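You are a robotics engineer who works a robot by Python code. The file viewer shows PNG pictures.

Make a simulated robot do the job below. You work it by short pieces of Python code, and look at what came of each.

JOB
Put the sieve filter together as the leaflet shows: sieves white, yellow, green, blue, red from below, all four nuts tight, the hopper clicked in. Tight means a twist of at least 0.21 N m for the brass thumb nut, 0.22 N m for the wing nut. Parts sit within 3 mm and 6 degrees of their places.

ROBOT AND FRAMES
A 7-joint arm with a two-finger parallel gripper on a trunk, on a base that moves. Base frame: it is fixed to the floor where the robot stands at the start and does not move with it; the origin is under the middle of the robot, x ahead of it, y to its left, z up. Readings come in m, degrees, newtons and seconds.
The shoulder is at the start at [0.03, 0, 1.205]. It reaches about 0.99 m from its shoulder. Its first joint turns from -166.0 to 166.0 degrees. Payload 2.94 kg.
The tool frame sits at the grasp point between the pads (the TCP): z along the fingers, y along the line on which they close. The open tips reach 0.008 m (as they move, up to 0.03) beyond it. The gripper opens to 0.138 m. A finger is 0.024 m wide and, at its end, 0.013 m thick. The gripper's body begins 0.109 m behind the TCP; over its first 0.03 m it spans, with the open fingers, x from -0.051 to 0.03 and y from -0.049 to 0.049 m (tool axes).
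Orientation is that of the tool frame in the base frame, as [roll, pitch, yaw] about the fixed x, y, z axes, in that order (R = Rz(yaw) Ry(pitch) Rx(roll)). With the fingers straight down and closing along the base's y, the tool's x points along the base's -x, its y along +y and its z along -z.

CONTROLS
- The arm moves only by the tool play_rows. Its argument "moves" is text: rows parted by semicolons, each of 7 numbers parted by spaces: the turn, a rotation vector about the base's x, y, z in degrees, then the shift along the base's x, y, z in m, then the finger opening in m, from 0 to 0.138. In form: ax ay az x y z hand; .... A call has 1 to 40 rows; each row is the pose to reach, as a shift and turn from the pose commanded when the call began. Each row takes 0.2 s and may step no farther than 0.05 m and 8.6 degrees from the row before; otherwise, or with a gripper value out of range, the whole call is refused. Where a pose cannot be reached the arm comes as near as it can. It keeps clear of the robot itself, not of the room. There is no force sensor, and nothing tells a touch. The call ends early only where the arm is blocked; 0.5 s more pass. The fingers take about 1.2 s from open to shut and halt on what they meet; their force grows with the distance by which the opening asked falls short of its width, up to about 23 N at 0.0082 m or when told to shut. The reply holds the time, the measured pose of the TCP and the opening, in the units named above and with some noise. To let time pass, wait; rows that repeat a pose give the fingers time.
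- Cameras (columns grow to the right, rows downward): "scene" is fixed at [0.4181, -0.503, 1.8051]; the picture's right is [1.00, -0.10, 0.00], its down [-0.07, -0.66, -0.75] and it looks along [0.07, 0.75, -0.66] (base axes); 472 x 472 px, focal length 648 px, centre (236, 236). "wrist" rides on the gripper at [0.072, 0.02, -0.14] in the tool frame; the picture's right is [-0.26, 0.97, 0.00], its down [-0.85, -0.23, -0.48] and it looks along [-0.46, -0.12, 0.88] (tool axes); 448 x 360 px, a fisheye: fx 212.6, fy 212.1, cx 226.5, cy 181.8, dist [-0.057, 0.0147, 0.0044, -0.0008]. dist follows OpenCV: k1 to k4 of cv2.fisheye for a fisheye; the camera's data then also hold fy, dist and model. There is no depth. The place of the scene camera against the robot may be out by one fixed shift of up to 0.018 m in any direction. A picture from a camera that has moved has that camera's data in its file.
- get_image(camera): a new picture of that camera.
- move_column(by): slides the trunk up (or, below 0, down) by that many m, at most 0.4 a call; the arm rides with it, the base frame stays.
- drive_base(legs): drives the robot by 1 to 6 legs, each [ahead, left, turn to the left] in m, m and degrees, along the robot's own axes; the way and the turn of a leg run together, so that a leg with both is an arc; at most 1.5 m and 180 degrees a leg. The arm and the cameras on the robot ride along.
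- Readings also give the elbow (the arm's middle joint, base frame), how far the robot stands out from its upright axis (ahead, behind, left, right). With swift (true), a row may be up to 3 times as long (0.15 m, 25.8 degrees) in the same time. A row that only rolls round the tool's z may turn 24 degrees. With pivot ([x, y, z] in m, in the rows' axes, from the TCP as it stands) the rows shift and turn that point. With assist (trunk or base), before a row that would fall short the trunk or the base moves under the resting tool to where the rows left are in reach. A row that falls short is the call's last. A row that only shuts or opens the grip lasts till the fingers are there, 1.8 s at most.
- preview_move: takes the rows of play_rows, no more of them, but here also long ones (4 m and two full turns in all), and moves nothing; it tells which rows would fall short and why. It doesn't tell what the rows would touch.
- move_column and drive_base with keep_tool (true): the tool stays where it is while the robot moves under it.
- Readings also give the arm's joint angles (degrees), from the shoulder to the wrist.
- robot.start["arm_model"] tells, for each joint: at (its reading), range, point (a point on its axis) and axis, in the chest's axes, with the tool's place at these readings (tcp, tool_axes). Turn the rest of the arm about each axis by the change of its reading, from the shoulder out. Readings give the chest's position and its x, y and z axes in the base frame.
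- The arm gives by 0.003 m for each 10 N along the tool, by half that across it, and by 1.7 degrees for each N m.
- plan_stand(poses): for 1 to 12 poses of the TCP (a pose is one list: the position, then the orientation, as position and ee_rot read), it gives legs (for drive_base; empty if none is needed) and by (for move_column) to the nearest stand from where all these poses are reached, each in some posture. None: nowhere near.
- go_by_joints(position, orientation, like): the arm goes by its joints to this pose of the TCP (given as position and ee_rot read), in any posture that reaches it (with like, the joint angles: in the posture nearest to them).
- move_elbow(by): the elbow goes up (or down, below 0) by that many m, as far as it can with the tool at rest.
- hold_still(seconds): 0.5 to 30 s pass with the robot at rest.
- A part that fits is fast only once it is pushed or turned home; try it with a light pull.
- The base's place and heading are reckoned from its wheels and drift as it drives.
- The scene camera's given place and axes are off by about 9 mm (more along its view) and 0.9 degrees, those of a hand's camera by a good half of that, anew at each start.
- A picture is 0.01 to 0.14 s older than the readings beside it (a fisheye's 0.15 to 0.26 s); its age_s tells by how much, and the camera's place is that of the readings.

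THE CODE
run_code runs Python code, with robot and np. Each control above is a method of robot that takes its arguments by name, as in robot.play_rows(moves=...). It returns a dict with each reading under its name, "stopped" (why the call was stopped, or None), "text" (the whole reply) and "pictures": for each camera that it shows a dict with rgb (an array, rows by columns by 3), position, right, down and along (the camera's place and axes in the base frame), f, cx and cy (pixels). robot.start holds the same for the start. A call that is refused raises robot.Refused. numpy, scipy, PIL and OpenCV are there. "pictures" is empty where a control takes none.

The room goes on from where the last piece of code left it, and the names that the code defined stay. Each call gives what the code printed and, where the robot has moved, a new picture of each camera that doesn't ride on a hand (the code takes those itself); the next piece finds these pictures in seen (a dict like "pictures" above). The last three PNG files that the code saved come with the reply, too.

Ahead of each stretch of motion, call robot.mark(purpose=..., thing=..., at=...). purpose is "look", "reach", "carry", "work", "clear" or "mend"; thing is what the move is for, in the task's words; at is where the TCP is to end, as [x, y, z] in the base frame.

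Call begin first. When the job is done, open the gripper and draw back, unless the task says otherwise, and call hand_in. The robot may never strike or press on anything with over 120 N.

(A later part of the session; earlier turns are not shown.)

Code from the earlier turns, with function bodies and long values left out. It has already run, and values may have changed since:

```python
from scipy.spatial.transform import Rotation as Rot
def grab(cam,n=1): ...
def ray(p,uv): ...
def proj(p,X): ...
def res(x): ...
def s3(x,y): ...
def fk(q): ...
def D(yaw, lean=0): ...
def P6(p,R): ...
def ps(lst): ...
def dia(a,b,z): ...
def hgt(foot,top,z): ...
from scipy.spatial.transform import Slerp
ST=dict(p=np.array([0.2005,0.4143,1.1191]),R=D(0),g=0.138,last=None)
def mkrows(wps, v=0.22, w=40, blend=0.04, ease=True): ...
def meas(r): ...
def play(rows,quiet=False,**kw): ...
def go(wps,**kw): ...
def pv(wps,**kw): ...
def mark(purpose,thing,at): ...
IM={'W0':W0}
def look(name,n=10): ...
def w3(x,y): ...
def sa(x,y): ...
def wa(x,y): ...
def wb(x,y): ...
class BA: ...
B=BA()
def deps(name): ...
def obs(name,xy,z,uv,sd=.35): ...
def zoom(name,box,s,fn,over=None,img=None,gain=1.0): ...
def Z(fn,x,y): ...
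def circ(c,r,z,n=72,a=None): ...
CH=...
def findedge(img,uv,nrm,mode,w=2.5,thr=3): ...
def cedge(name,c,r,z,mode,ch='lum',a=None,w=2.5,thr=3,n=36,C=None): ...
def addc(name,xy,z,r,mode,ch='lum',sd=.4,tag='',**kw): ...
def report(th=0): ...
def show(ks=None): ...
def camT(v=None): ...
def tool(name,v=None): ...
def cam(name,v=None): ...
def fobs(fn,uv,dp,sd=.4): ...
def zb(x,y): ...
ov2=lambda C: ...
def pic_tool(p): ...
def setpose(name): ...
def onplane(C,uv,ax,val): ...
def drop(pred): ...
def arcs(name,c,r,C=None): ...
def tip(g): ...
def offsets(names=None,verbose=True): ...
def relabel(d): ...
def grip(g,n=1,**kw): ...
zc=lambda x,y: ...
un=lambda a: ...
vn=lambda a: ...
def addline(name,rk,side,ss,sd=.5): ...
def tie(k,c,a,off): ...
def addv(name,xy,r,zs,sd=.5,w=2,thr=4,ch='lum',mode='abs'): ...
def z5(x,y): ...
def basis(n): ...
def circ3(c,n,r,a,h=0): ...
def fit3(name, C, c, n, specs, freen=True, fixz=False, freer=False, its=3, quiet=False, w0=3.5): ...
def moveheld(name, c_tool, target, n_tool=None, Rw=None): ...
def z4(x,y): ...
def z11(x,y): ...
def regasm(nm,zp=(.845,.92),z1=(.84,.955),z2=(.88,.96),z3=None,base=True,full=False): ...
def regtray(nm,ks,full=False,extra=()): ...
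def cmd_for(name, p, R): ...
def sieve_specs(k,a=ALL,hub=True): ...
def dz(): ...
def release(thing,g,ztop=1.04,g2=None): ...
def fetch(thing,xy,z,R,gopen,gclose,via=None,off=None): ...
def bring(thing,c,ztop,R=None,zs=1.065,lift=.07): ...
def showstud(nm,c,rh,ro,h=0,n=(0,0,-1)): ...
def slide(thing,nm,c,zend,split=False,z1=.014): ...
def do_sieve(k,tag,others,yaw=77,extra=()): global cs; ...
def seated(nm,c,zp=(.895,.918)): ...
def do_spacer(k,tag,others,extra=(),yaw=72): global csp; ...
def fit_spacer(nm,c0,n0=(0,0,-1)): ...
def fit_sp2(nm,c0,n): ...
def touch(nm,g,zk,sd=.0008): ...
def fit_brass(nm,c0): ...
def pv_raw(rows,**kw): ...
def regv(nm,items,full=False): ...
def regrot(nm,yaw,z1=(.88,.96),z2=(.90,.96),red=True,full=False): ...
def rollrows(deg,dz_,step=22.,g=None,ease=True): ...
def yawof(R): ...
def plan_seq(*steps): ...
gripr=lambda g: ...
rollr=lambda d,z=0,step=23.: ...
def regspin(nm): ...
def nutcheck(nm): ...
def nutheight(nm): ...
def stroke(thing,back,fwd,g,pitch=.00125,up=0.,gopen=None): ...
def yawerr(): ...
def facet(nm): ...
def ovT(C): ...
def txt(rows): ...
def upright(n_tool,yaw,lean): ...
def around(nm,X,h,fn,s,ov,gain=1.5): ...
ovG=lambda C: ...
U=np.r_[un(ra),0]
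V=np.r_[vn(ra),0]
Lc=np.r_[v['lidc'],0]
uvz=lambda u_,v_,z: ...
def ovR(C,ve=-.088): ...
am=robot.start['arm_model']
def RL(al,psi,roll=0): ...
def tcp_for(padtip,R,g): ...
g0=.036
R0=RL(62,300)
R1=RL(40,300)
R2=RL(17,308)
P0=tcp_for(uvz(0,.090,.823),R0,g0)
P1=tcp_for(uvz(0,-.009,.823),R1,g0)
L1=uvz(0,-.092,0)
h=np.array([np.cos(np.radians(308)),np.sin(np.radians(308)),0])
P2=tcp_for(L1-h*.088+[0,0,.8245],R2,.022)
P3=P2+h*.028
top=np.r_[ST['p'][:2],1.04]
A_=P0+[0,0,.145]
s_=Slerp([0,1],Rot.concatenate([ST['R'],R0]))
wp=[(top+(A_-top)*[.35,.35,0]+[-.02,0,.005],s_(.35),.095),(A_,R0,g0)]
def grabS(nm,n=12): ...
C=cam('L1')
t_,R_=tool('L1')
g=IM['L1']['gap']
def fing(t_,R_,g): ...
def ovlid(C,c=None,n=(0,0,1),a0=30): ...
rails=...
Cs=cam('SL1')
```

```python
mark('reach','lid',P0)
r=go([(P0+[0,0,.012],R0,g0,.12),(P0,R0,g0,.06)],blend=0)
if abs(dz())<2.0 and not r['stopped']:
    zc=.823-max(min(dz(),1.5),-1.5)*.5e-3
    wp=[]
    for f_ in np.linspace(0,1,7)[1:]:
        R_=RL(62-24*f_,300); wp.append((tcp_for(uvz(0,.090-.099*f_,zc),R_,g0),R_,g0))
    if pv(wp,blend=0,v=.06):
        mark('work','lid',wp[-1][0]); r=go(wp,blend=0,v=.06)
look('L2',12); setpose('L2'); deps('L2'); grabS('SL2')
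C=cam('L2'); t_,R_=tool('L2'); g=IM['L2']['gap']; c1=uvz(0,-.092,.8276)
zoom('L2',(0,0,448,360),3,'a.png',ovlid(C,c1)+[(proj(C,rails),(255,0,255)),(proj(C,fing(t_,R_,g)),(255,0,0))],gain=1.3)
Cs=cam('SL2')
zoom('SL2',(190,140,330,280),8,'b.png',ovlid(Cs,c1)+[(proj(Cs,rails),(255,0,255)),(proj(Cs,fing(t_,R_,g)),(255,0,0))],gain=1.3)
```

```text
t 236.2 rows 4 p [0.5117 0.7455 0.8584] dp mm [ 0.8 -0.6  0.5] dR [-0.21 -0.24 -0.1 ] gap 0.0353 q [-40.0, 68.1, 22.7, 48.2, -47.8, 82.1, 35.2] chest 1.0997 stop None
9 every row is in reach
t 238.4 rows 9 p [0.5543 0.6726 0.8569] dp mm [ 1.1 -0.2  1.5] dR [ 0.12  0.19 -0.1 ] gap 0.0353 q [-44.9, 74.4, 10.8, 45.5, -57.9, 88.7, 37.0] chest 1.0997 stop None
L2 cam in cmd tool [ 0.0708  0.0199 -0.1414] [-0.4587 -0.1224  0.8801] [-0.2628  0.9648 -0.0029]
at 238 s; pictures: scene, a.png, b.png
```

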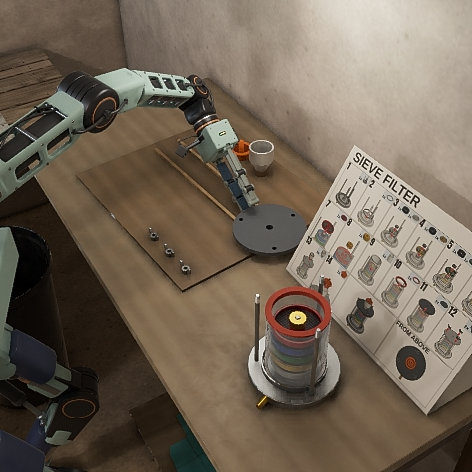

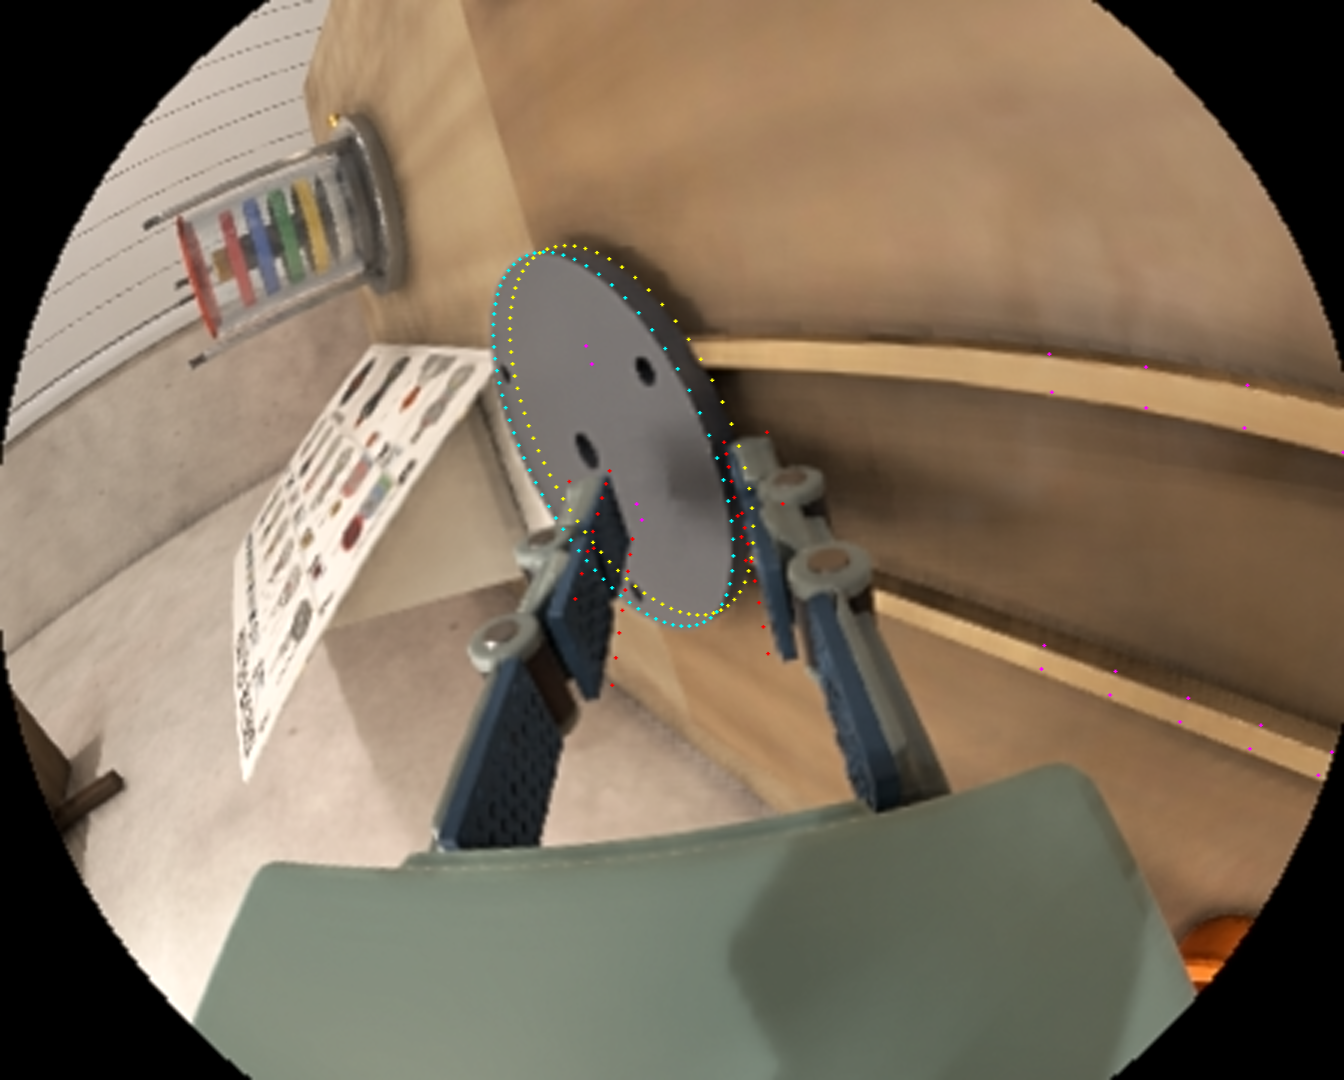

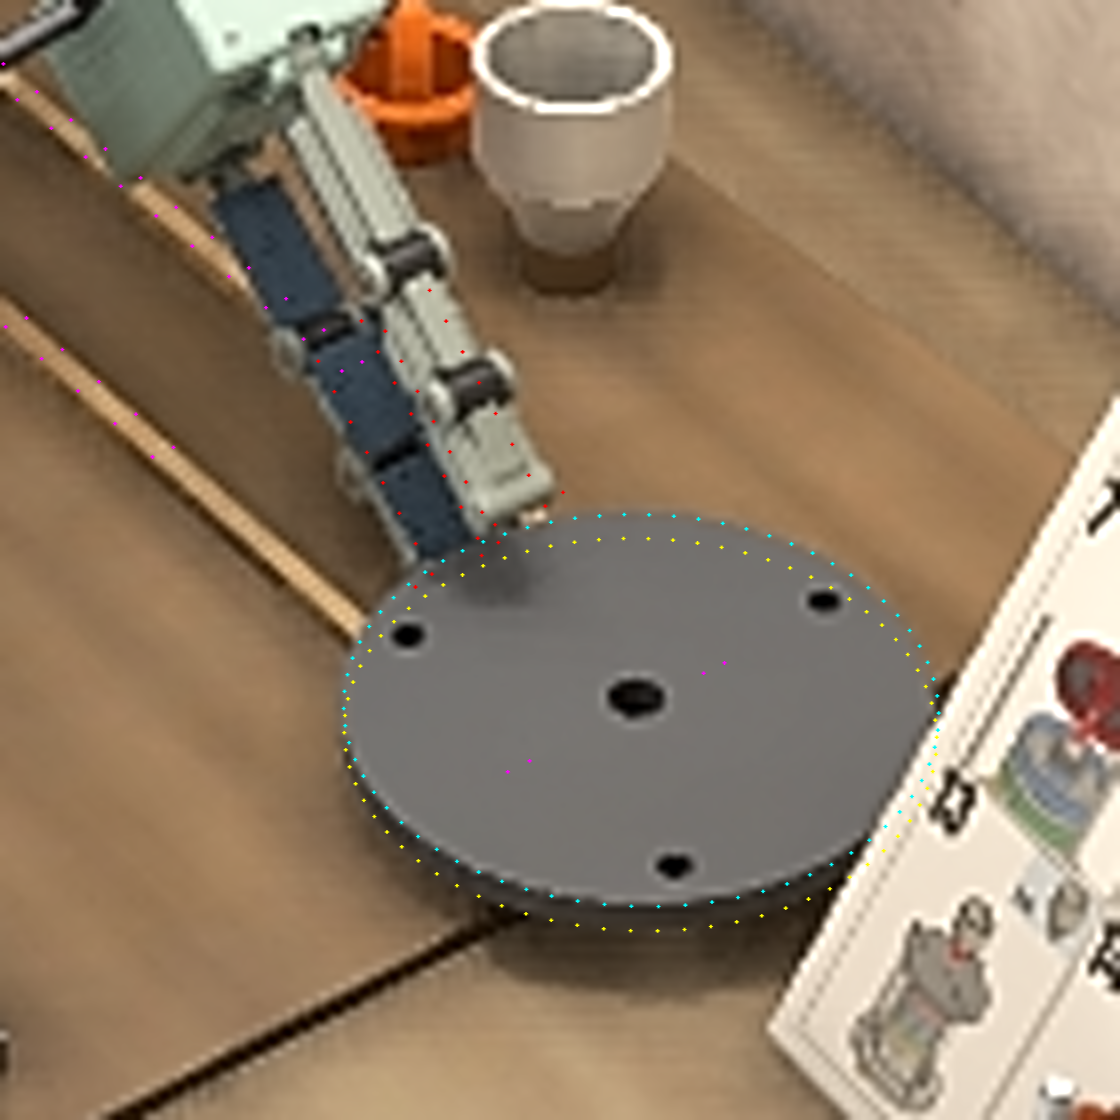

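```python
psi=307; h=np.array([np.cos(np.radians(psi)),np.sin(np.radians(psi)),0])
pa=uvz(0,-.009,.8228); pb=L1-h*.0885+[0,0,.8245]
wp=[]
for f_,fp,g_ in[(.05,.5,g0),(.25,.85,g0),(.5,1,.034),(.75,1,.030),(1,1,.026)]:
    R_=RL(38-20*f_,300+7*f_); wp.append((tcp_for(pa+(pb-pa)*fp,R_,g_),R_,g_))
if pv(wp,blend=0,v=.03,w=20):
    mark('reach','lid',wp[-1][0]); r=go(wp,blend=0,v=.03,w=20)
look('L3',12); setpose('L3'); deps('L3'); grabS('SL3')
C=cam('L3'); t_,R_=tool('L3'); g=IM['L3']['gap']
nl=Rot.from_rotvec(U*np.radians(9.4)).apply([0,0,1.]); print(nl)
c1=uvz(0,-.085,.8186)+Rot.from_rotvec(U*np.radians(9.4)).apply(-V*.007+[0,0,.009])
zoom('L3',(0,0,448,360),3,'a.png',ovlid(C,c1,nl)+[(proj(C,rails),(255,0,255)),(proj(C,fing(t_,R_,g)),(255,0,0))],gain=1.3)
Cs=cam('SL3')
zoom('SL3',(190,140,330,280),8,'b.png',ovlid(Cs,c1,nl)+[(proj(Cs,rails),(255,0,255)),(proj(Cs,fing(t_,R_,g)),(255,0,0))],gain=1.3)
```

```text
8 every row is in reach
t 240.8 rows 8 p [0.5326 0.6799 0.8456] dp mm [-0.4 -0.4 -0.5] dR [-0.12 -0.34 -0.  ] gap 0.026 q [-54.3, 81.4, 2.2, 47.1, -67.0, 93.4, 42.6] chest 1.0997 stop None
L3 cam in cmd tool [ 0.0724  0.0202 -0.1399] [-0.4593 -0.133   0.8782] [-0.2662  0.964   0.0067]
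[ 0.0816 -0.1415  0.9866]
at 241 s; pictures: scene, a.png, b.png
```

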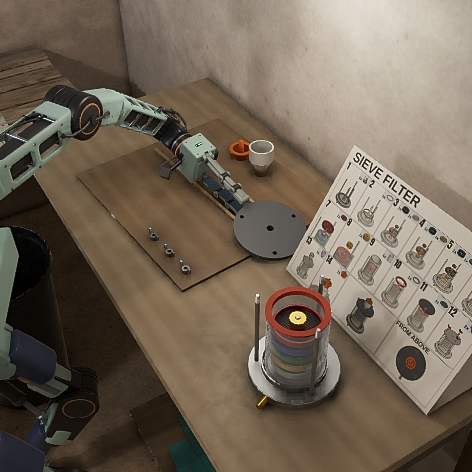

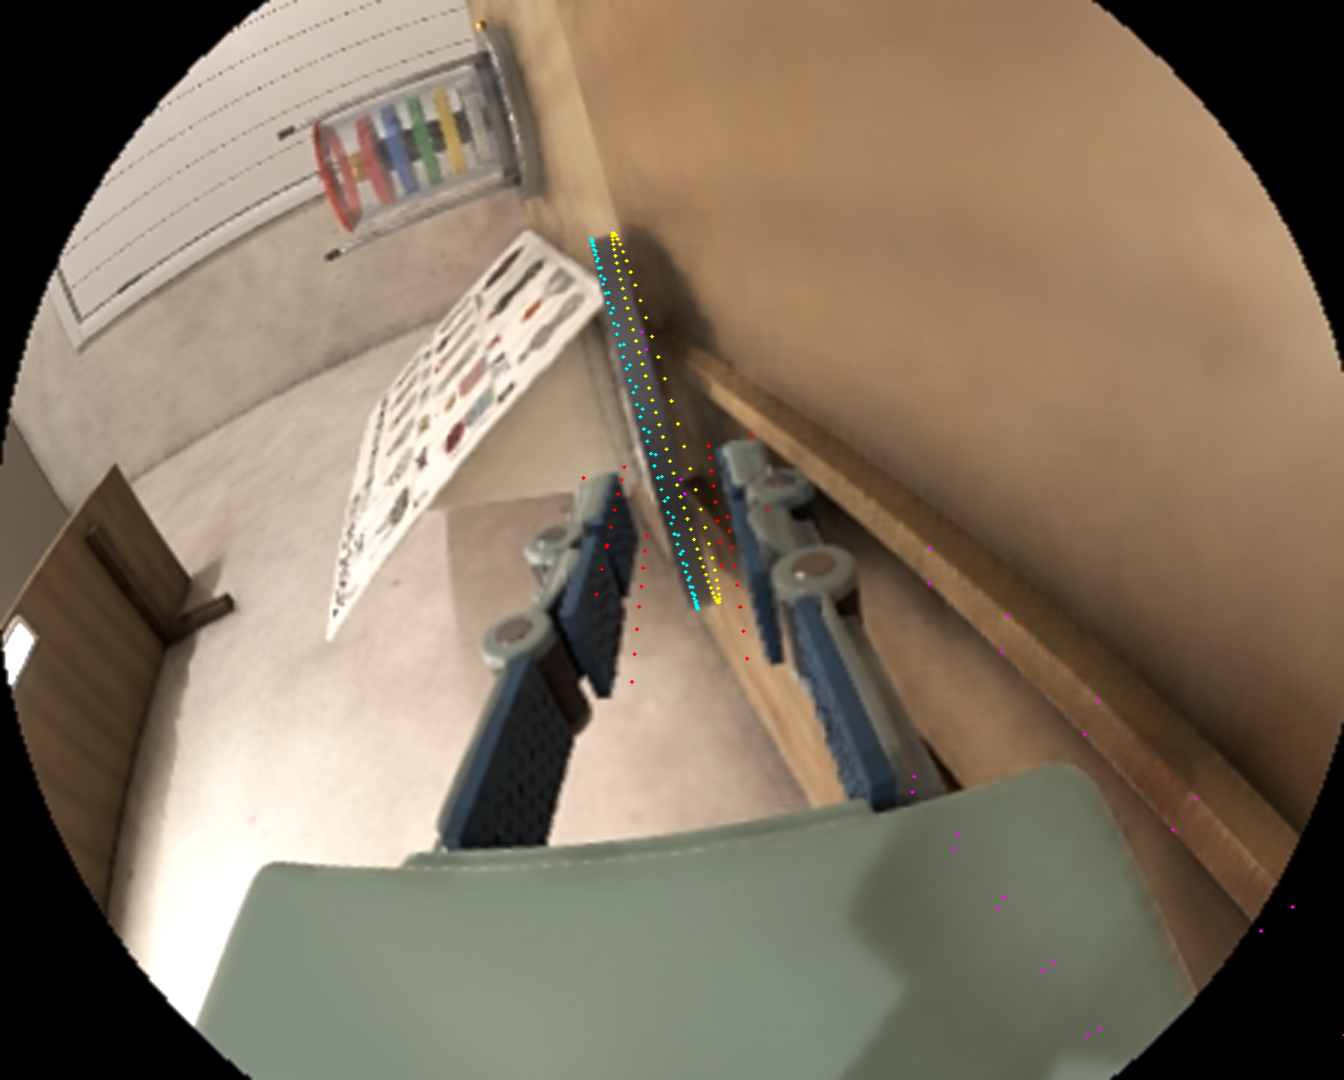

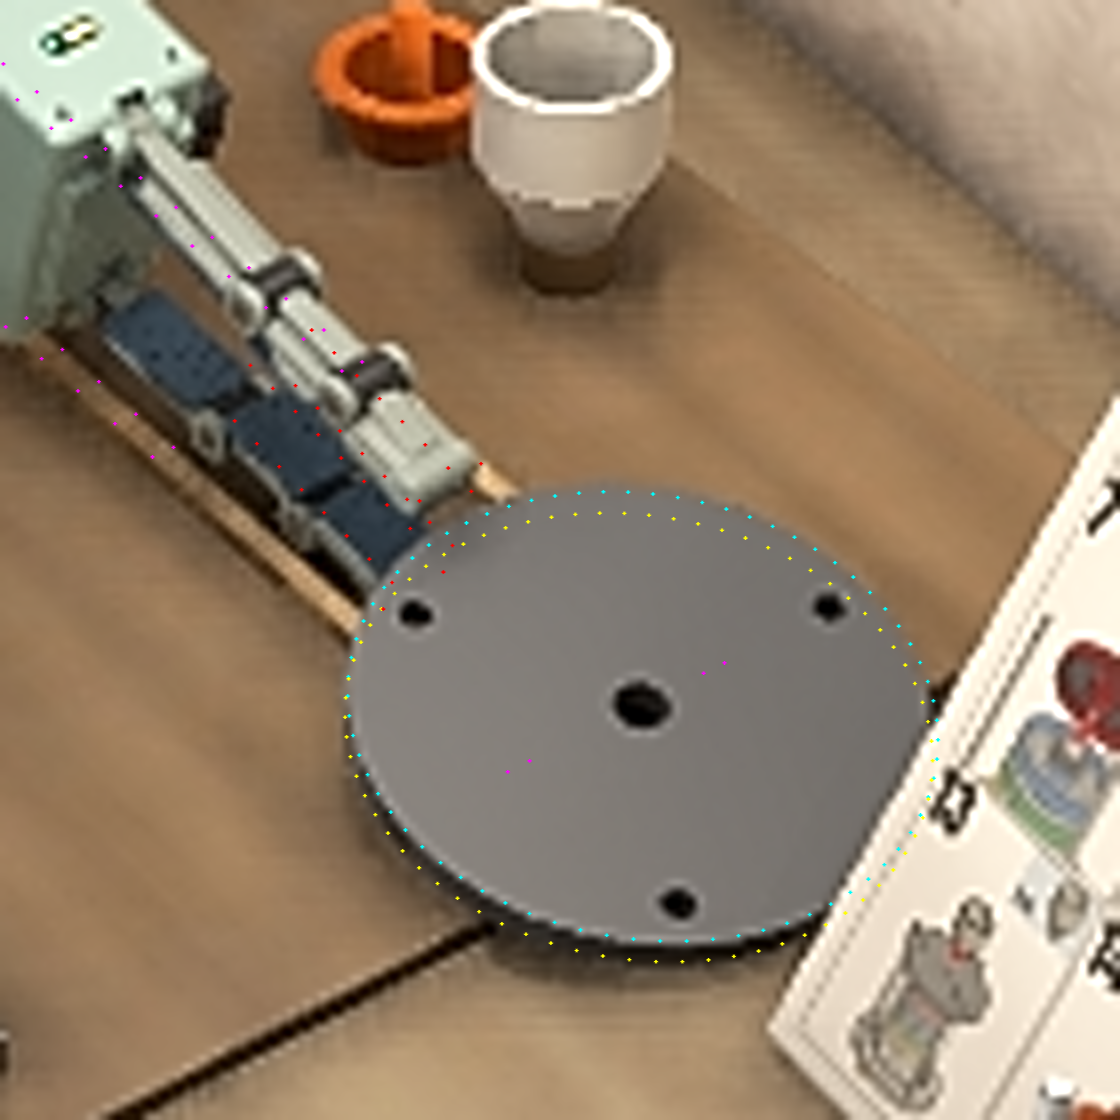

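```python
def blob(name,uv,rad=4,dark=True):
    a=IM[name]['avg']@np.array(CH['lum'],float); uv=np.array(uv,float)
    for it in range(3):
        x0,y0=np.round(uv).astype(int); ys,xs=np.mgrid[y0-rad-2:y0+rad+3,x0-rad-2:x0+rad+3]; w=a[ys,xs]; d=np.hypot(xs-uv[0],ys-uv[1])
        bg=np.median(w[(d>rad-.5)&(d<rad+1.5)]); k=((bg-w) if dark else (w-bg)); k=np.clip(k-.25*k[d<rad].max(),0,None)*(d<rad); uv=np.array([(k*xs).sum(),(k*ys).sum()])/k.sum()
    return uv
def lidpts(c,Rl):
    a=np.radians([0,120,240]); return c+Rl.apply(np.r_[np.c_[.069*np.cos(a),.069*np.sin(a),np.zeros(3)],[[0,0,0]]])
for nm,c0,Rl0 in[('SL1',np.r_[B.v['lidc'],.8276],Rot.from_euler('z',30,degrees=True)),('SL2',uvz(0,-.092,.8276),Rot.from_euler('z',32,degrees=True)),('SL3',c1,Rot.from_rotvec(U*np.radians(9.4))*Rot.from_euler('z',32,degrees=True))]:
    Cs=cam(nm); uv0=proj(Cs,lidpts(c0,Rl0)); uv=np.array([blob(nm,u,4 if i<3 else 6) for i,u in enumerate(uv0)])
    n_=Rl0.apply([0,0,1.]); d=ray(Cs,uv); P=Cs['position']+d*(((c0-Cs['position'])@n_)/(d@n_))[:,None]
    Q=Rl0.inv().apply(P-P[:3].mean(0)); print(nm,'centre',P[:3].mean(0),P[3],'uv',((P[:3].mean(0)-Lc)@U*1e3).round(1),((P[:3].mean(0)-Lc)@V*1e3).round(1),'r',np.linalg.norm(Q[:3],axis=1),'ang',np.degrees(np.arctan2(Q[:3,1],Q[:3,0])).round(1))
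print('model',((c1-Lc)@U*1e3).round(1),((c1-Lc)@V*1e3).round(1))
for nm in('L2','L3'):
    t_,R_=tool(nm); g=IM[nm]['gap']; pt=t_+R_@[0,g/2,tip(g)]; print(nm,'pad tip',((pt-Lc)@U*1e3).round(1),((pt-Lc)@V*1e3).round(1),pt[2],IM[nm]['age_s'])
zoom('L3',(160,60,290,230),7,'a.png',gain=1.6)
```

```text
SL1 centre [0.5551 0.6698 0.8276] [0.555  0.6695 0.8276] uv 0.2 -0.0 r [0.0689 0.0691 0.069 ] ang [  -0.2  119.8 -120.1]
SL2 centre [0.5997 0.5919 0.8276] [0.5997 0.5918 0.8276] uv -0.1 -89.8 r [0.069  0.069  0.0694] ang [  -1.3  118.3 -121.6]
SL3 centre [0.6011 0.5898 0.8265] [0.6009 0.5894 0.8265] uv 0.0 -92.4 r [0.0689 0.0697 0.0711] ang [  -1.2  117.1 -121.5]
model 0.0 -93.4
L2 pad tip 1.1 -9.0 0.8240789500188281 0.174
L3 pad tip -11.0 -4.5 0.8249860013194458 0.181
at 241 s; pictures: a.png
```

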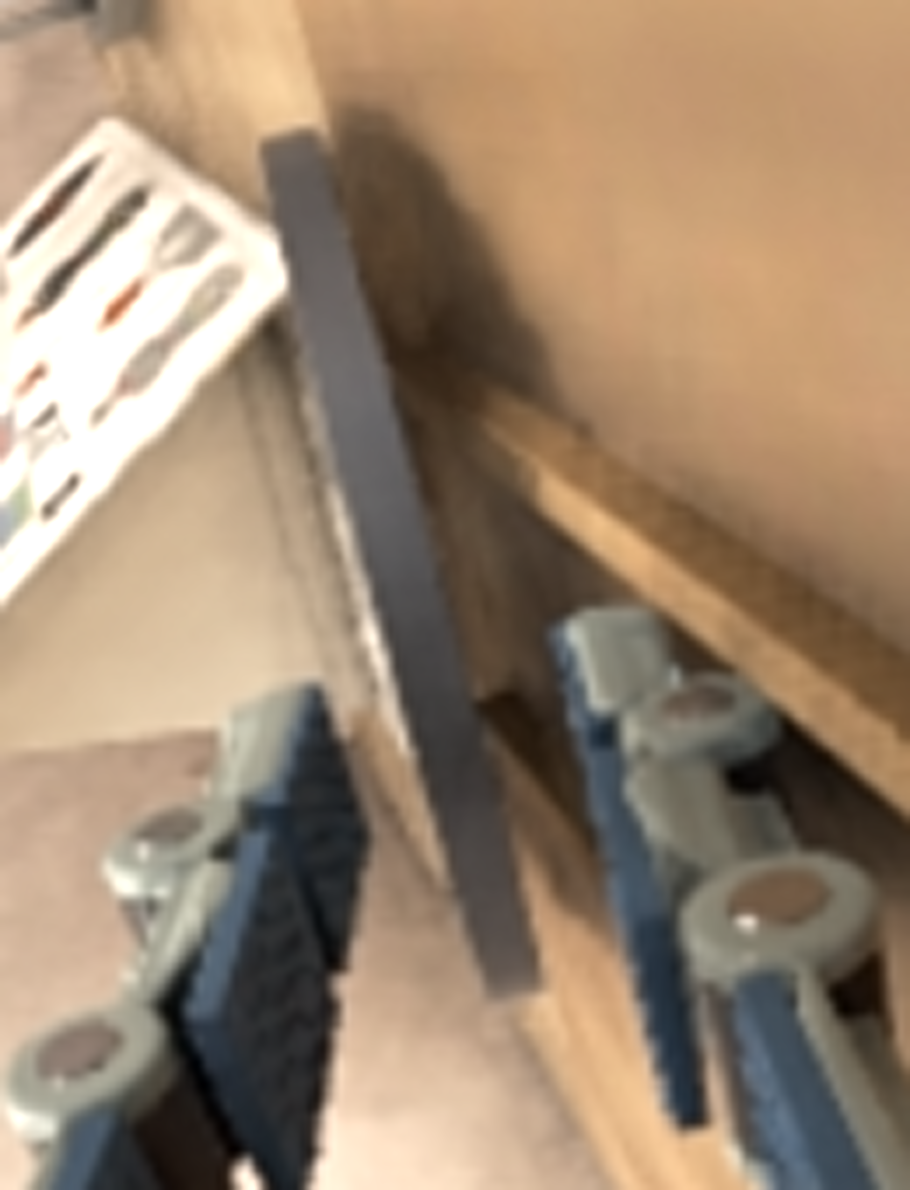

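```python
pc=pb+h*.0305
R3=RL(16.5,307); wp=[(tcp_for(pb+h*.015,RL(17,307),.026),RL(17,307),.026),(tcp_for(pc,R3,.026),R3,.026)]
if pv(wp,blend=0,v=.04):
    mark('reach','lid',wp[-1][0]); r=go(wp,blend=0,v=.04)
    pic=grab('wrist',4); IM['L4']=pic; zoom('L4',(160,60,290,230),7,'a.png',gain=1.6)
    print('err',(np.array(r['position'])-ST['p'])*1e3)
    if np.linalg.norm(np.array(r['position'])-ST['p'])<.003 and not r['stopped']:
        r=grip(0.)
        pic=grab('wrist',4); IM['L5']=pic; zoom('L5',(160,60,290,230),7,'b.png',gain=1.6)
        R4=RL(11,307); pm=ST['p']+ST['R'].apply([0,0,.018]); G=pm+[0,0,.018]-R4.apply([0,0,.018])
        mark('carry','lid',G); r=go([(G,R4,0.)],v=.03,w=10)
        look('L6',12); setpose('L6'); deps('L6'); grabS('SL6'); zoom('L6',(120,40,330,250),5,'c.png',gain=1.5)
```

```text
5 every row is in reach
t 242.2 rows 5 p [0.5513 0.6556 0.8448] dp mm [ 0.3 -0.8 -0.7] dR [0. 0. 0.] gap 0.026 q [-52.5, 80.5, 0.8, 50.2, -67.9, 91.1, 43.4] chest 1.0997 stop None
err [ 0.3178 -0.7502 -0.6616]
t 242.9 rows 1 p [0.5514 0.6554 0.8451] dp mm [ 0.4 -1.  -0.4] dR [-0.48 -0.36  0.2 ] gap 0.0105 q [-52.6, 80.9, 0.6, 50.0, -68.2, 91.4, 43.4] chest 1.0997 stop None
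t 244.3 rows 4 p [0.5498 0.6569 0.8609] dp mm [-0.9  0.2 -0.9] dR [-0.08 -0.06 -0.1 ] gap 0.0102 q [-54.1, 82.5, -1.6, 47.9, -69.4, 94.6, 42.7] chest 1.0996 stop None
L6 cam in cmd tool [ 0.0722  0.0206 -0.1412] [-0.4609 -0.1254  0.8786] [-0.2629  0.9647 -0.0001]
at 244 s; pictures: scene, a.png, b.png, c.png
```

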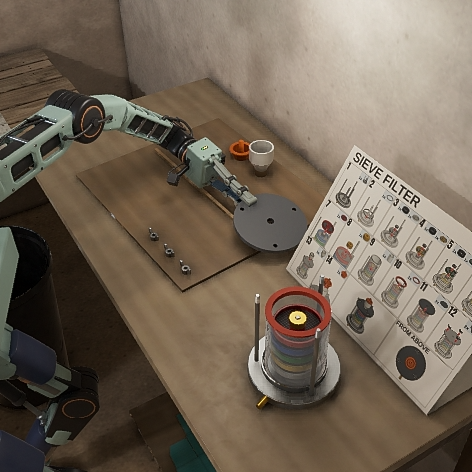

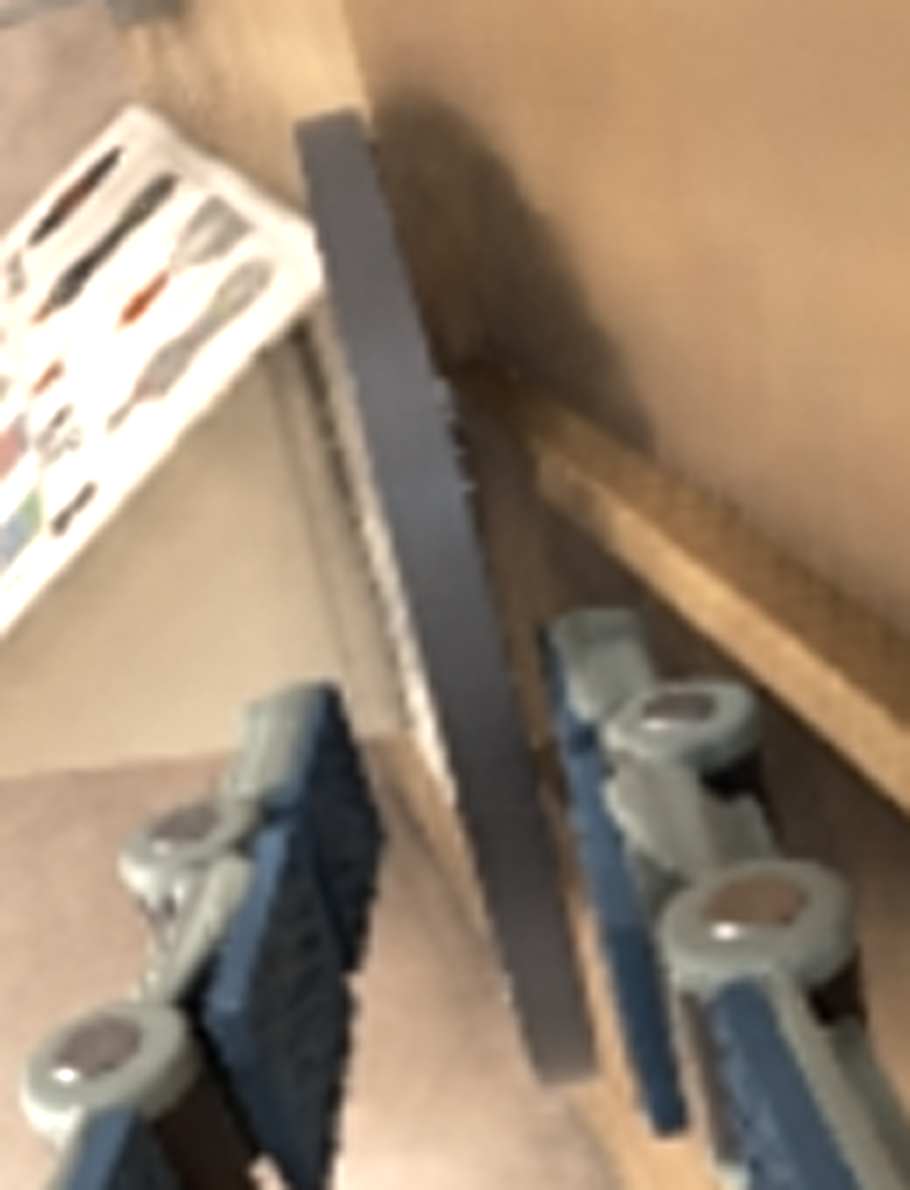

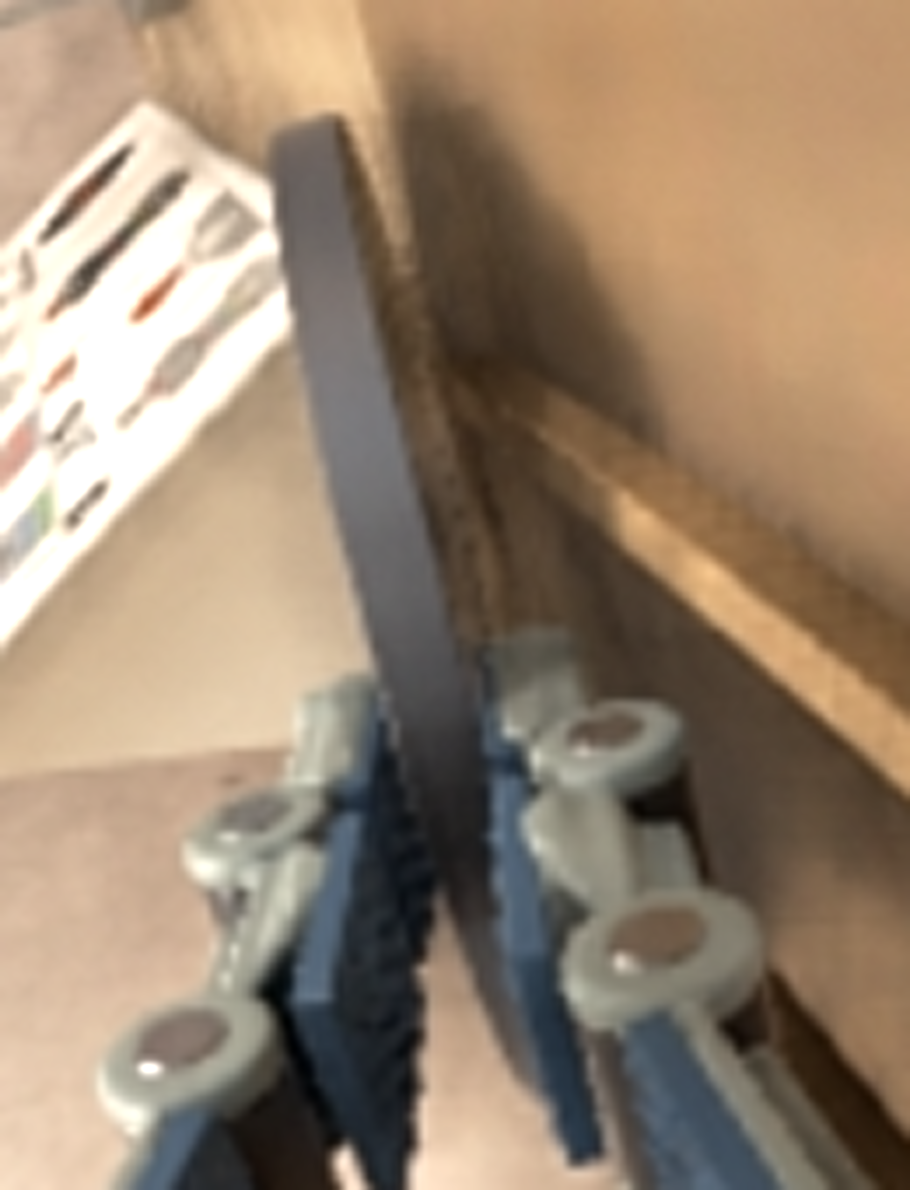

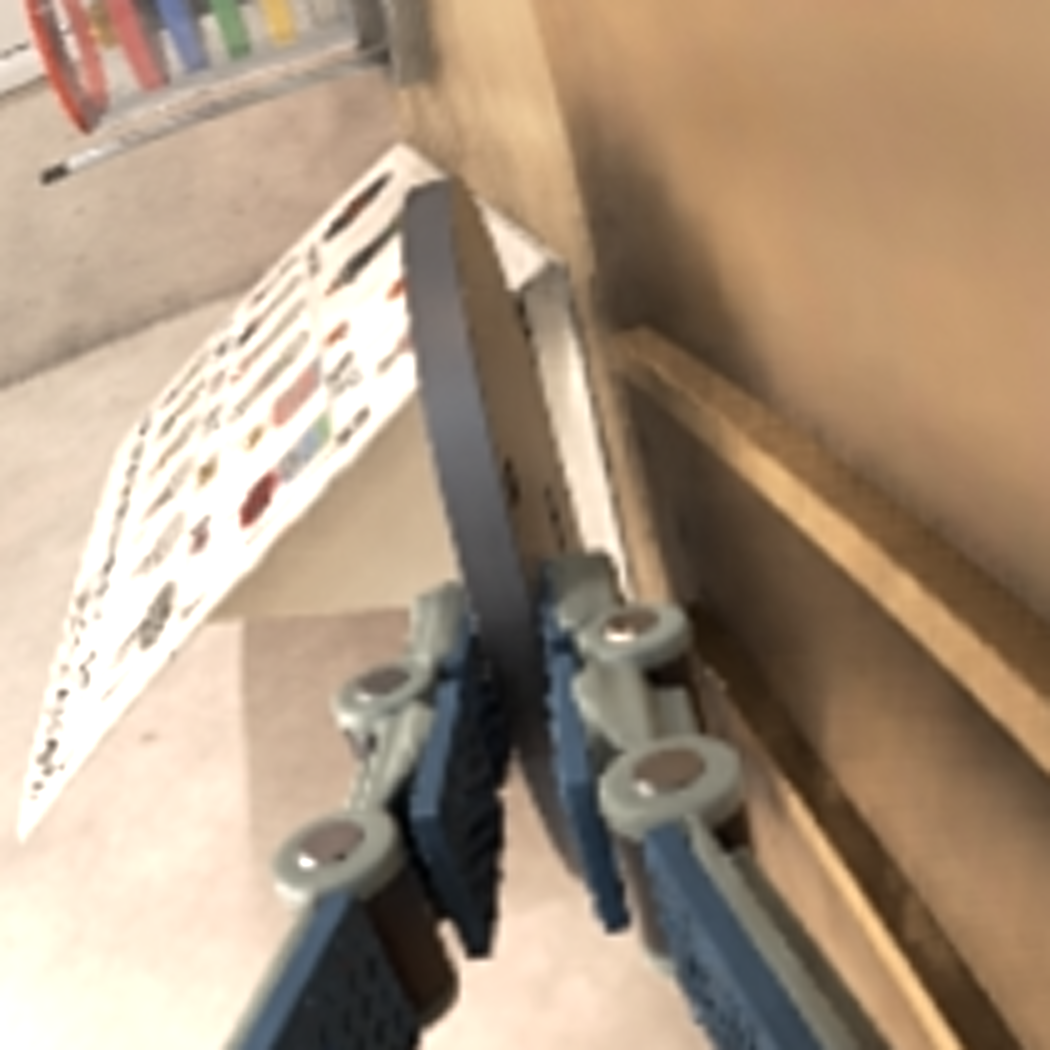

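```python
CT=camT()
# tool frame: lid normal (up) = -y ; centre ahead along z
def lid_in_tool(nm,c,n,th=.010,quiet=False,far=True):
    e1,e2,nn=basis(n); al=np.arange(0,360,3.); P=circ3(c,n,.0828,al); cp=CT['position']
    rad=(P-c)/.0828; facing=((cp-P)*rad).sum(1)/np.linalg.norm(cp-P,axis=1)
    uv=proj(CT,P); vis=(uv[:,1]<150)
    near=al[(facing>.1)&vis]; fr=al[(facing<-.1)&vis]
    sp=[(.0828,0,'abs','lum',near),(.0828,-th,'abs','warm',near)]+([(.0828,-th,'abs','lum',fr)] if far else [])
    return fit3(nm,CT,c,n,sp,quiet=quiet,w0=2.5)
cL=np.array([0,-.005,.029-.023+.0828]); nL=np.array([0,-1.,0])
zoom('L6',(170,60,270,230),7,'a.png',[(proj(CT,circ3(cL,nL,.0828,np.arange(0,360,4))),(0,255,255)),(proj(CT,circ3(cL,nL,.0828,np.arange(0,360,4),-.010)),(255,255,0))],gain=1.5)
t_,R_=tool('L6'); Cs=cam('SL6')
def lidfit_scene(nm,c0,Rl0,zfix=None,skip=()):
    Cs=cam(nm); uv0=proj(Cs,lidpts(c0,Rl0)); uv=np.array([blob(nm,u,4 if i<3 else 6) for i,u in enumerate(uv0)])
    n_=Rl0.apply([0,0,1.]); d=ray(Cs,uv); P=Cs['position']+d*(((c0-Cs['position'])@n_)/(d@n_))[:,None]
    Q=Rl0.inv().apply(P-P[:3].mean(0)); print(nm,'centre',P[:3].mean(0),P[3],'r',np.linalg.norm(Q[:3],axis=1),'ang',np.degrees(np.arctan2(Q[:3,1],Q[:3,0])).round(1)); return P,uv
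cw=t_+R_@cL; nw=R_@nL
def align(n): 
    ax=np.cross([0,0,1.],n); return Rot.from_rotvec(ax/max(np.linalg.norm(ax),1e-9)*np.arcsin(np.linalg.norm(ax)))
P,uv=lidfit_scene('SL6',cw,align(nw)*Rot.from_euler('z',30.5,degrees=True)); print('in tool',((P-t_)@R_*1e3).round(1))
zoom('SL6',(210,160,330,270),9,'b.png',ovlid(Cs,cw,nw)+[(uv,(255,0,0))],gain=1.3)
```

```text
SL6 centre [0.6011 0.5876 0.8497] [0.601  0.5878 0.8497] r [0.0686 0.0692 0.0697] ang [   0.3  119.5 -119.7]
in tool [[-67.   -5.   94.6]
 [ 28.3  -5.   23.4]
 [ 42.4  -5.  143.4]
 [  1.2  -5.   86.9]]
at 244 s; pictures: a.png, b.png
```

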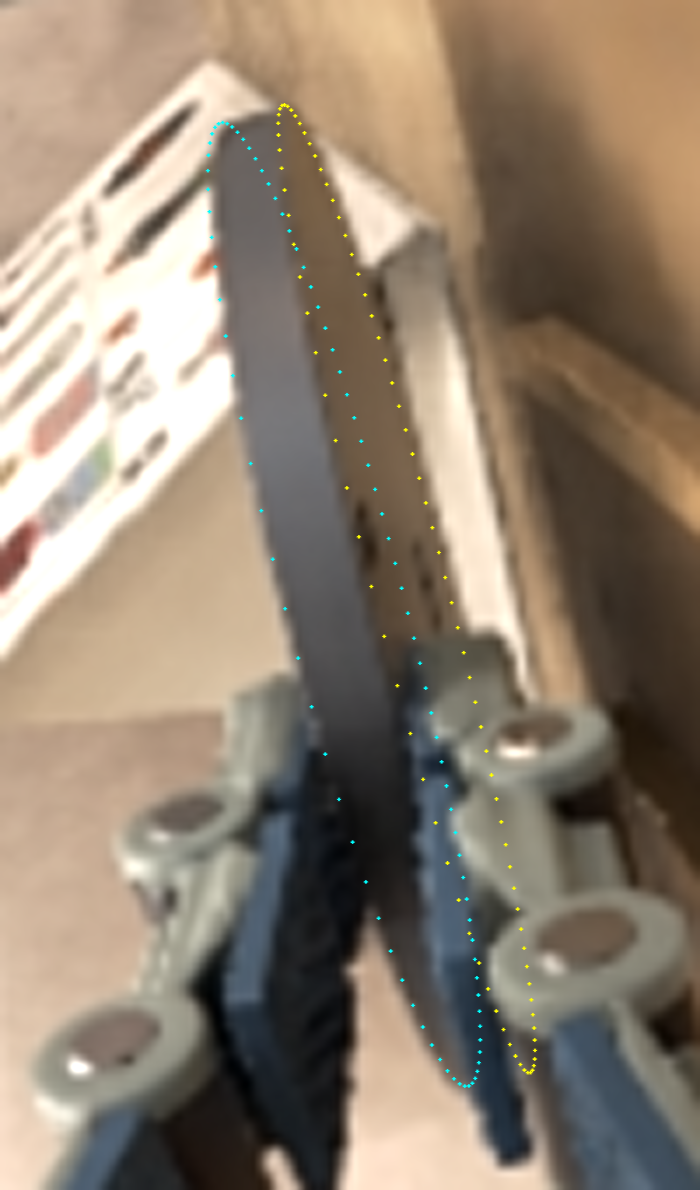

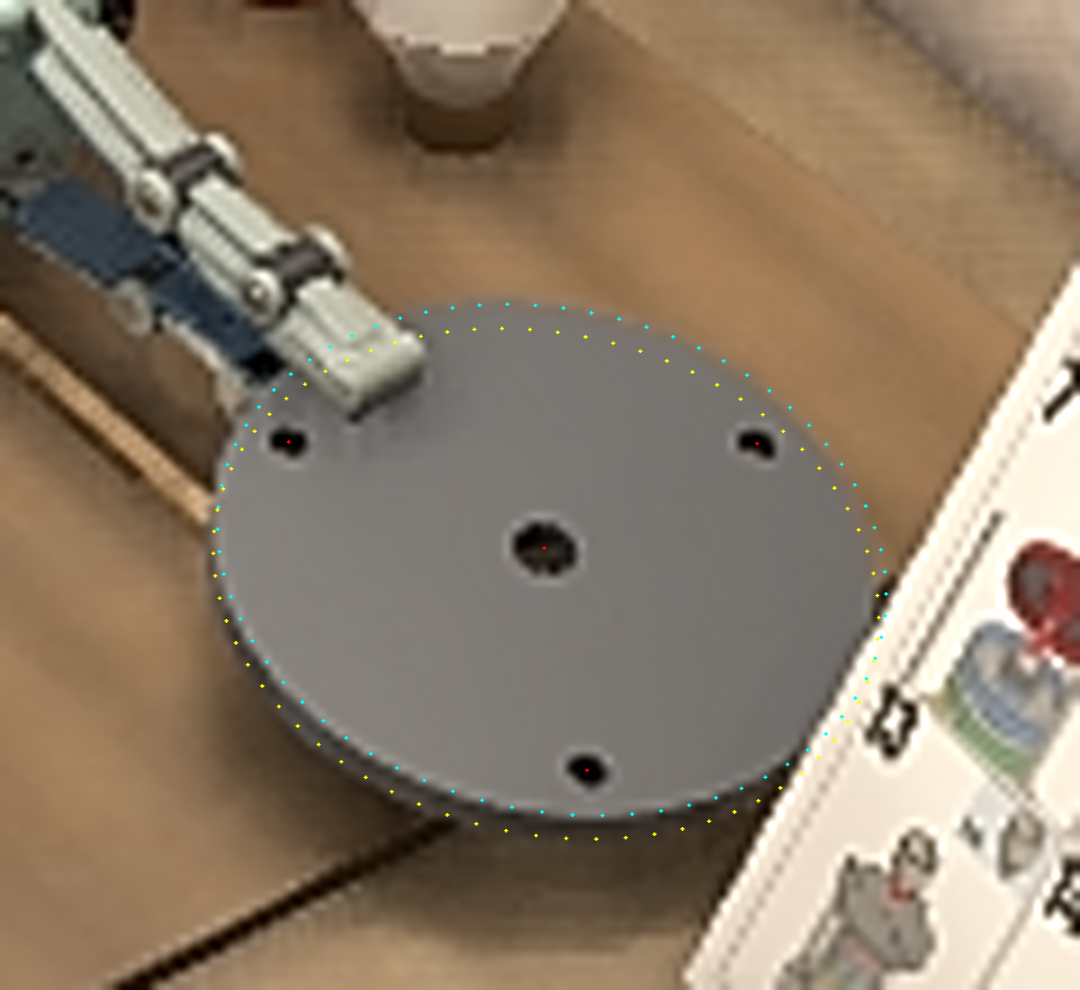

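```python
cL,nL,_=lid_in_tool('L6',np.array([.001,-.0045,.0875]),np.array([0,-1.,0]),th=.010)
hole_t=np.degrees(np.arctan2(-( (P[:3]-P[:3].mean(0))@R_)[:,0],((P[:3]-P[:3].mean(0))@R_)[:,2])); print(hole_t)
off=np.mean((hole_t+60)%120-60); print(off)
psiA=45.4-off; psiA=psiA+120*round((322-psiA)/120); print(psiA)
cU=np.array([.001,-.005,.0872])
RAL=RL(0,psiA)
def tl(c,R): return np.array(c)-R.apply(cU)
Ra,Rb=RL(5,309),RL(0,315)
wp=[(tl([.575,.585,.92],Ra),Ra,0.,.12),(tl([.525,.47,1.035],Rb),Rb,0.,.18),(tl(np.r_[B.v['asm'],1.04],RAL),RAL,0.,.18),(tl(np.r_[B.v['asm'],1.011],RAL),RAL,0.,.06)]
ok=pv(wp,blend=[.04,.08,.02])
if ok:
    mark('carry','lid',wp[-1][0]); r=go(wp,blend=[.04,.08,.02]); print(r['elbow'])
    look('L7',12); setpose('L7'); deps('L7'); grabS('SL7')
    zoom('L7',(0,0,448,360),3,'a.png',gain=1.3); zoom('SL7',(220,230,370,380),7,'b.png',gain=1.3)
```

```text
L6 c mm [-0.71 -4.37 90.94] n [ 0.0007 -0.9998  0.0194] r [np.float64(82.8), np.float64(82.8), np.float64(82.8)] pts [20, 22, 36] mad 0.12
[  83.7787 -156.9883  -36.1735]
-36.461040744203
321.861040744203
18 every row is in reach
t 248.3 rows 18 p [0.526  0.2763 1.0064] dp mm [ 2.1 -1.2  0.4] dR [ 0.14  0.02 -0.36] gap 0.0102 q [-37.0, 42.6, -20.2, 134.6, -119.3, 75.9, 92.9] chest 1.0988 stop None
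[0.2237, 0.5009, 1.3425]
L7 cam in cmd tool [ 0.0713  0.0206 -0.1395] [-0.4543 -0.1256  0.882 ] [-0.2647  0.9643  0.001 ]
at 248 s; pictures: scene, a.png, b.png
```

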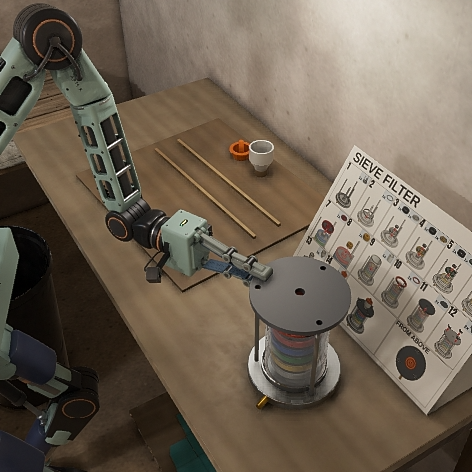

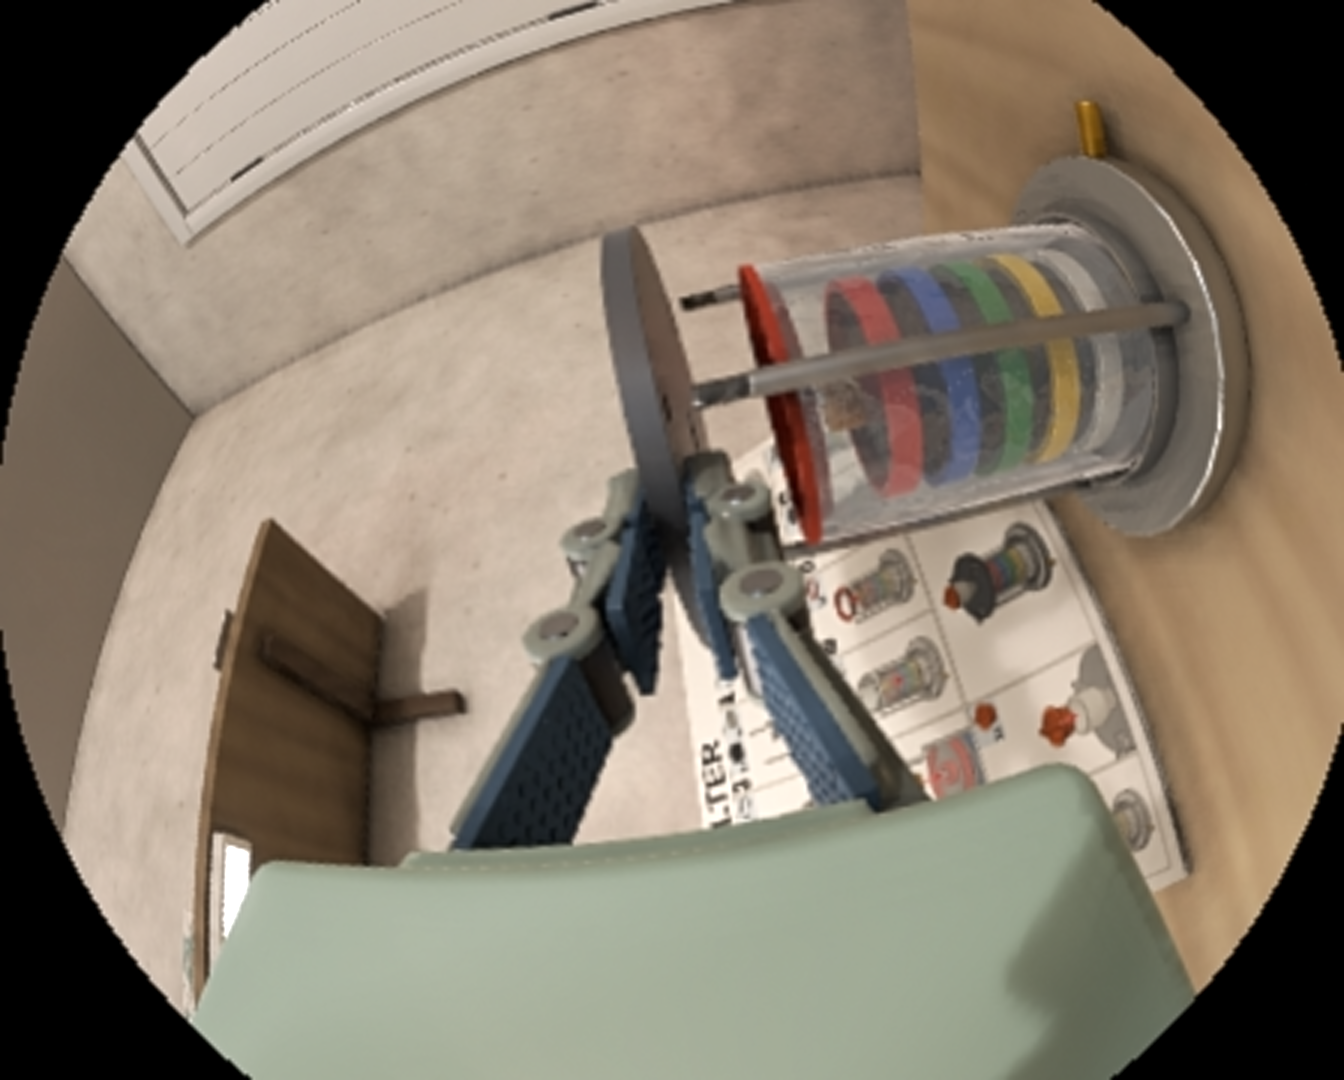

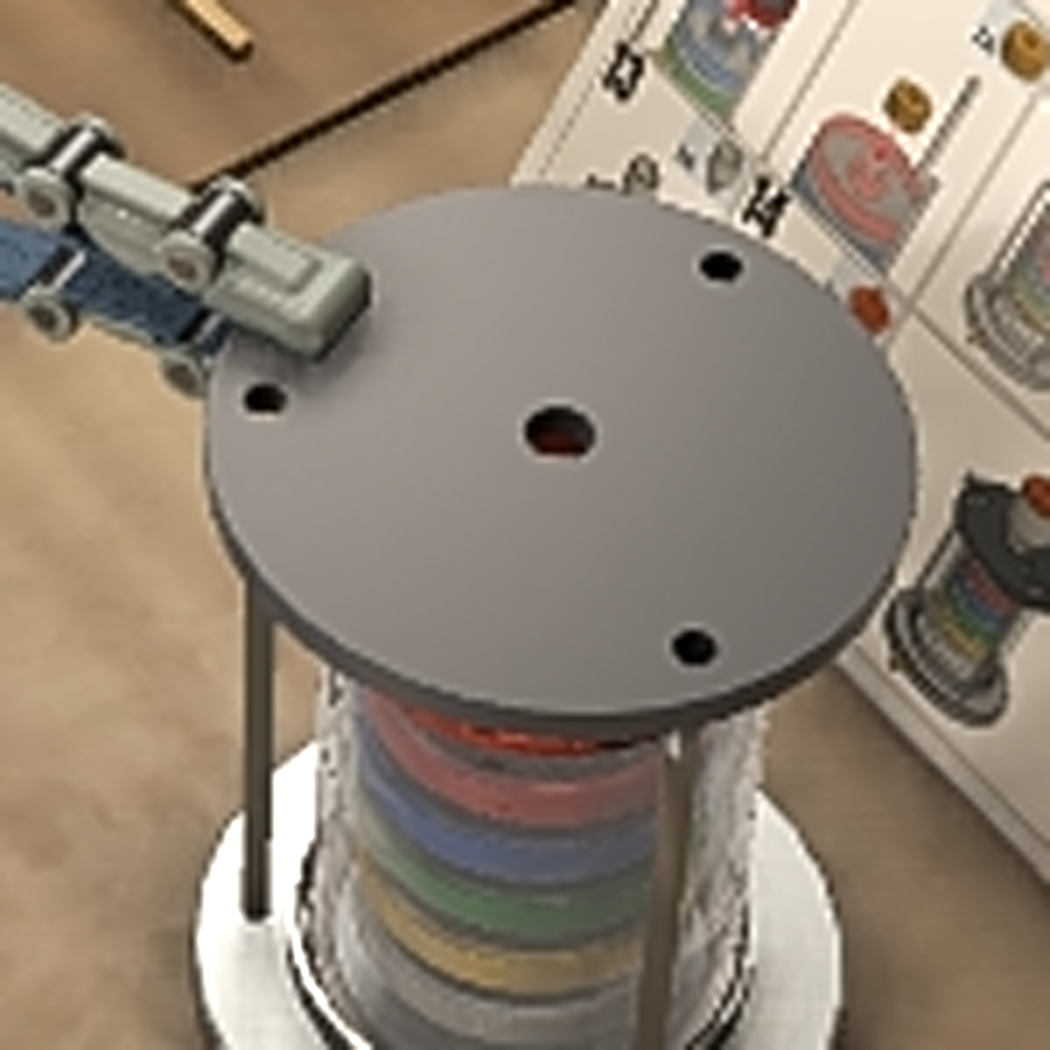

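```python
print(CH)
def rodpts(C,k,zs,r=.0039):
    d=B.v[k]-C['position'][:2]; d/=np.linalg.norm(d); n=np.array([-d[1],d[0]])
    return np.array([np.r_[B.v[k]+s*n*r,z] for s in(1,-1) for z in zs])
def ovasm(C):
    o=[(proj(C,rodpts(C,k,np.r_[np.arange(.82,.99,.01),.991])),(255,0,255)) for k in('rod1','rod2','rod3')]
    o+=[(proj(C,circ(B.v['asm'],.0845,.8174)),(0,255,0)),(proj(C,circ(B.v['asm'],.0555,.964)),(0,255,0))]
    return o
C=cam('L7'); t_,R_=tool('L7'); cw=t_+R_@cU; nw=R_@np.array([0,-1.,0]); print(cw,nw)
zoom('L7',(180,40,430,220),5,'a.png',ovasm(C)+ovlid(C,cw,nw),gain=1.3)
Cs=cam('SL7'); P,uv=lidfit_scene('SL7',cw,align(nw)*Rot.from_euler('z',45.4,degrees=True))
zoom('SL7',(230,240,370,420),6,'b.png',ovasm(Cs)+ovlid(Cs,cw,nw)+[(uv,(255,0,0))],gain=1.3)
```

```text
{'lum': [0.3, 0.5, 0.2], 'red': [1, -0.8, -0.2], 'yel': [0.5, 0.5, -1], 'blu': [-0.8, 0, 1], 'grn': [-0.8, 1, -0.2], 'warm': [1, 0, -1], 'b': [0, 0, 1], 'r': [1, 0, 0], 'g': [0, 1, 0]}
[0.593  0.2216 1.0109] [-0.0001 -0.0023  1.    ]
SL7 centre [0.5917 0.2221 1.0109] [0.5915 0.2221 1.0109] r [0.0687 0.0688 0.0699] ang [  -0.   118.9 -120.5]
at 248 s; pictures: a.png, b.png
```

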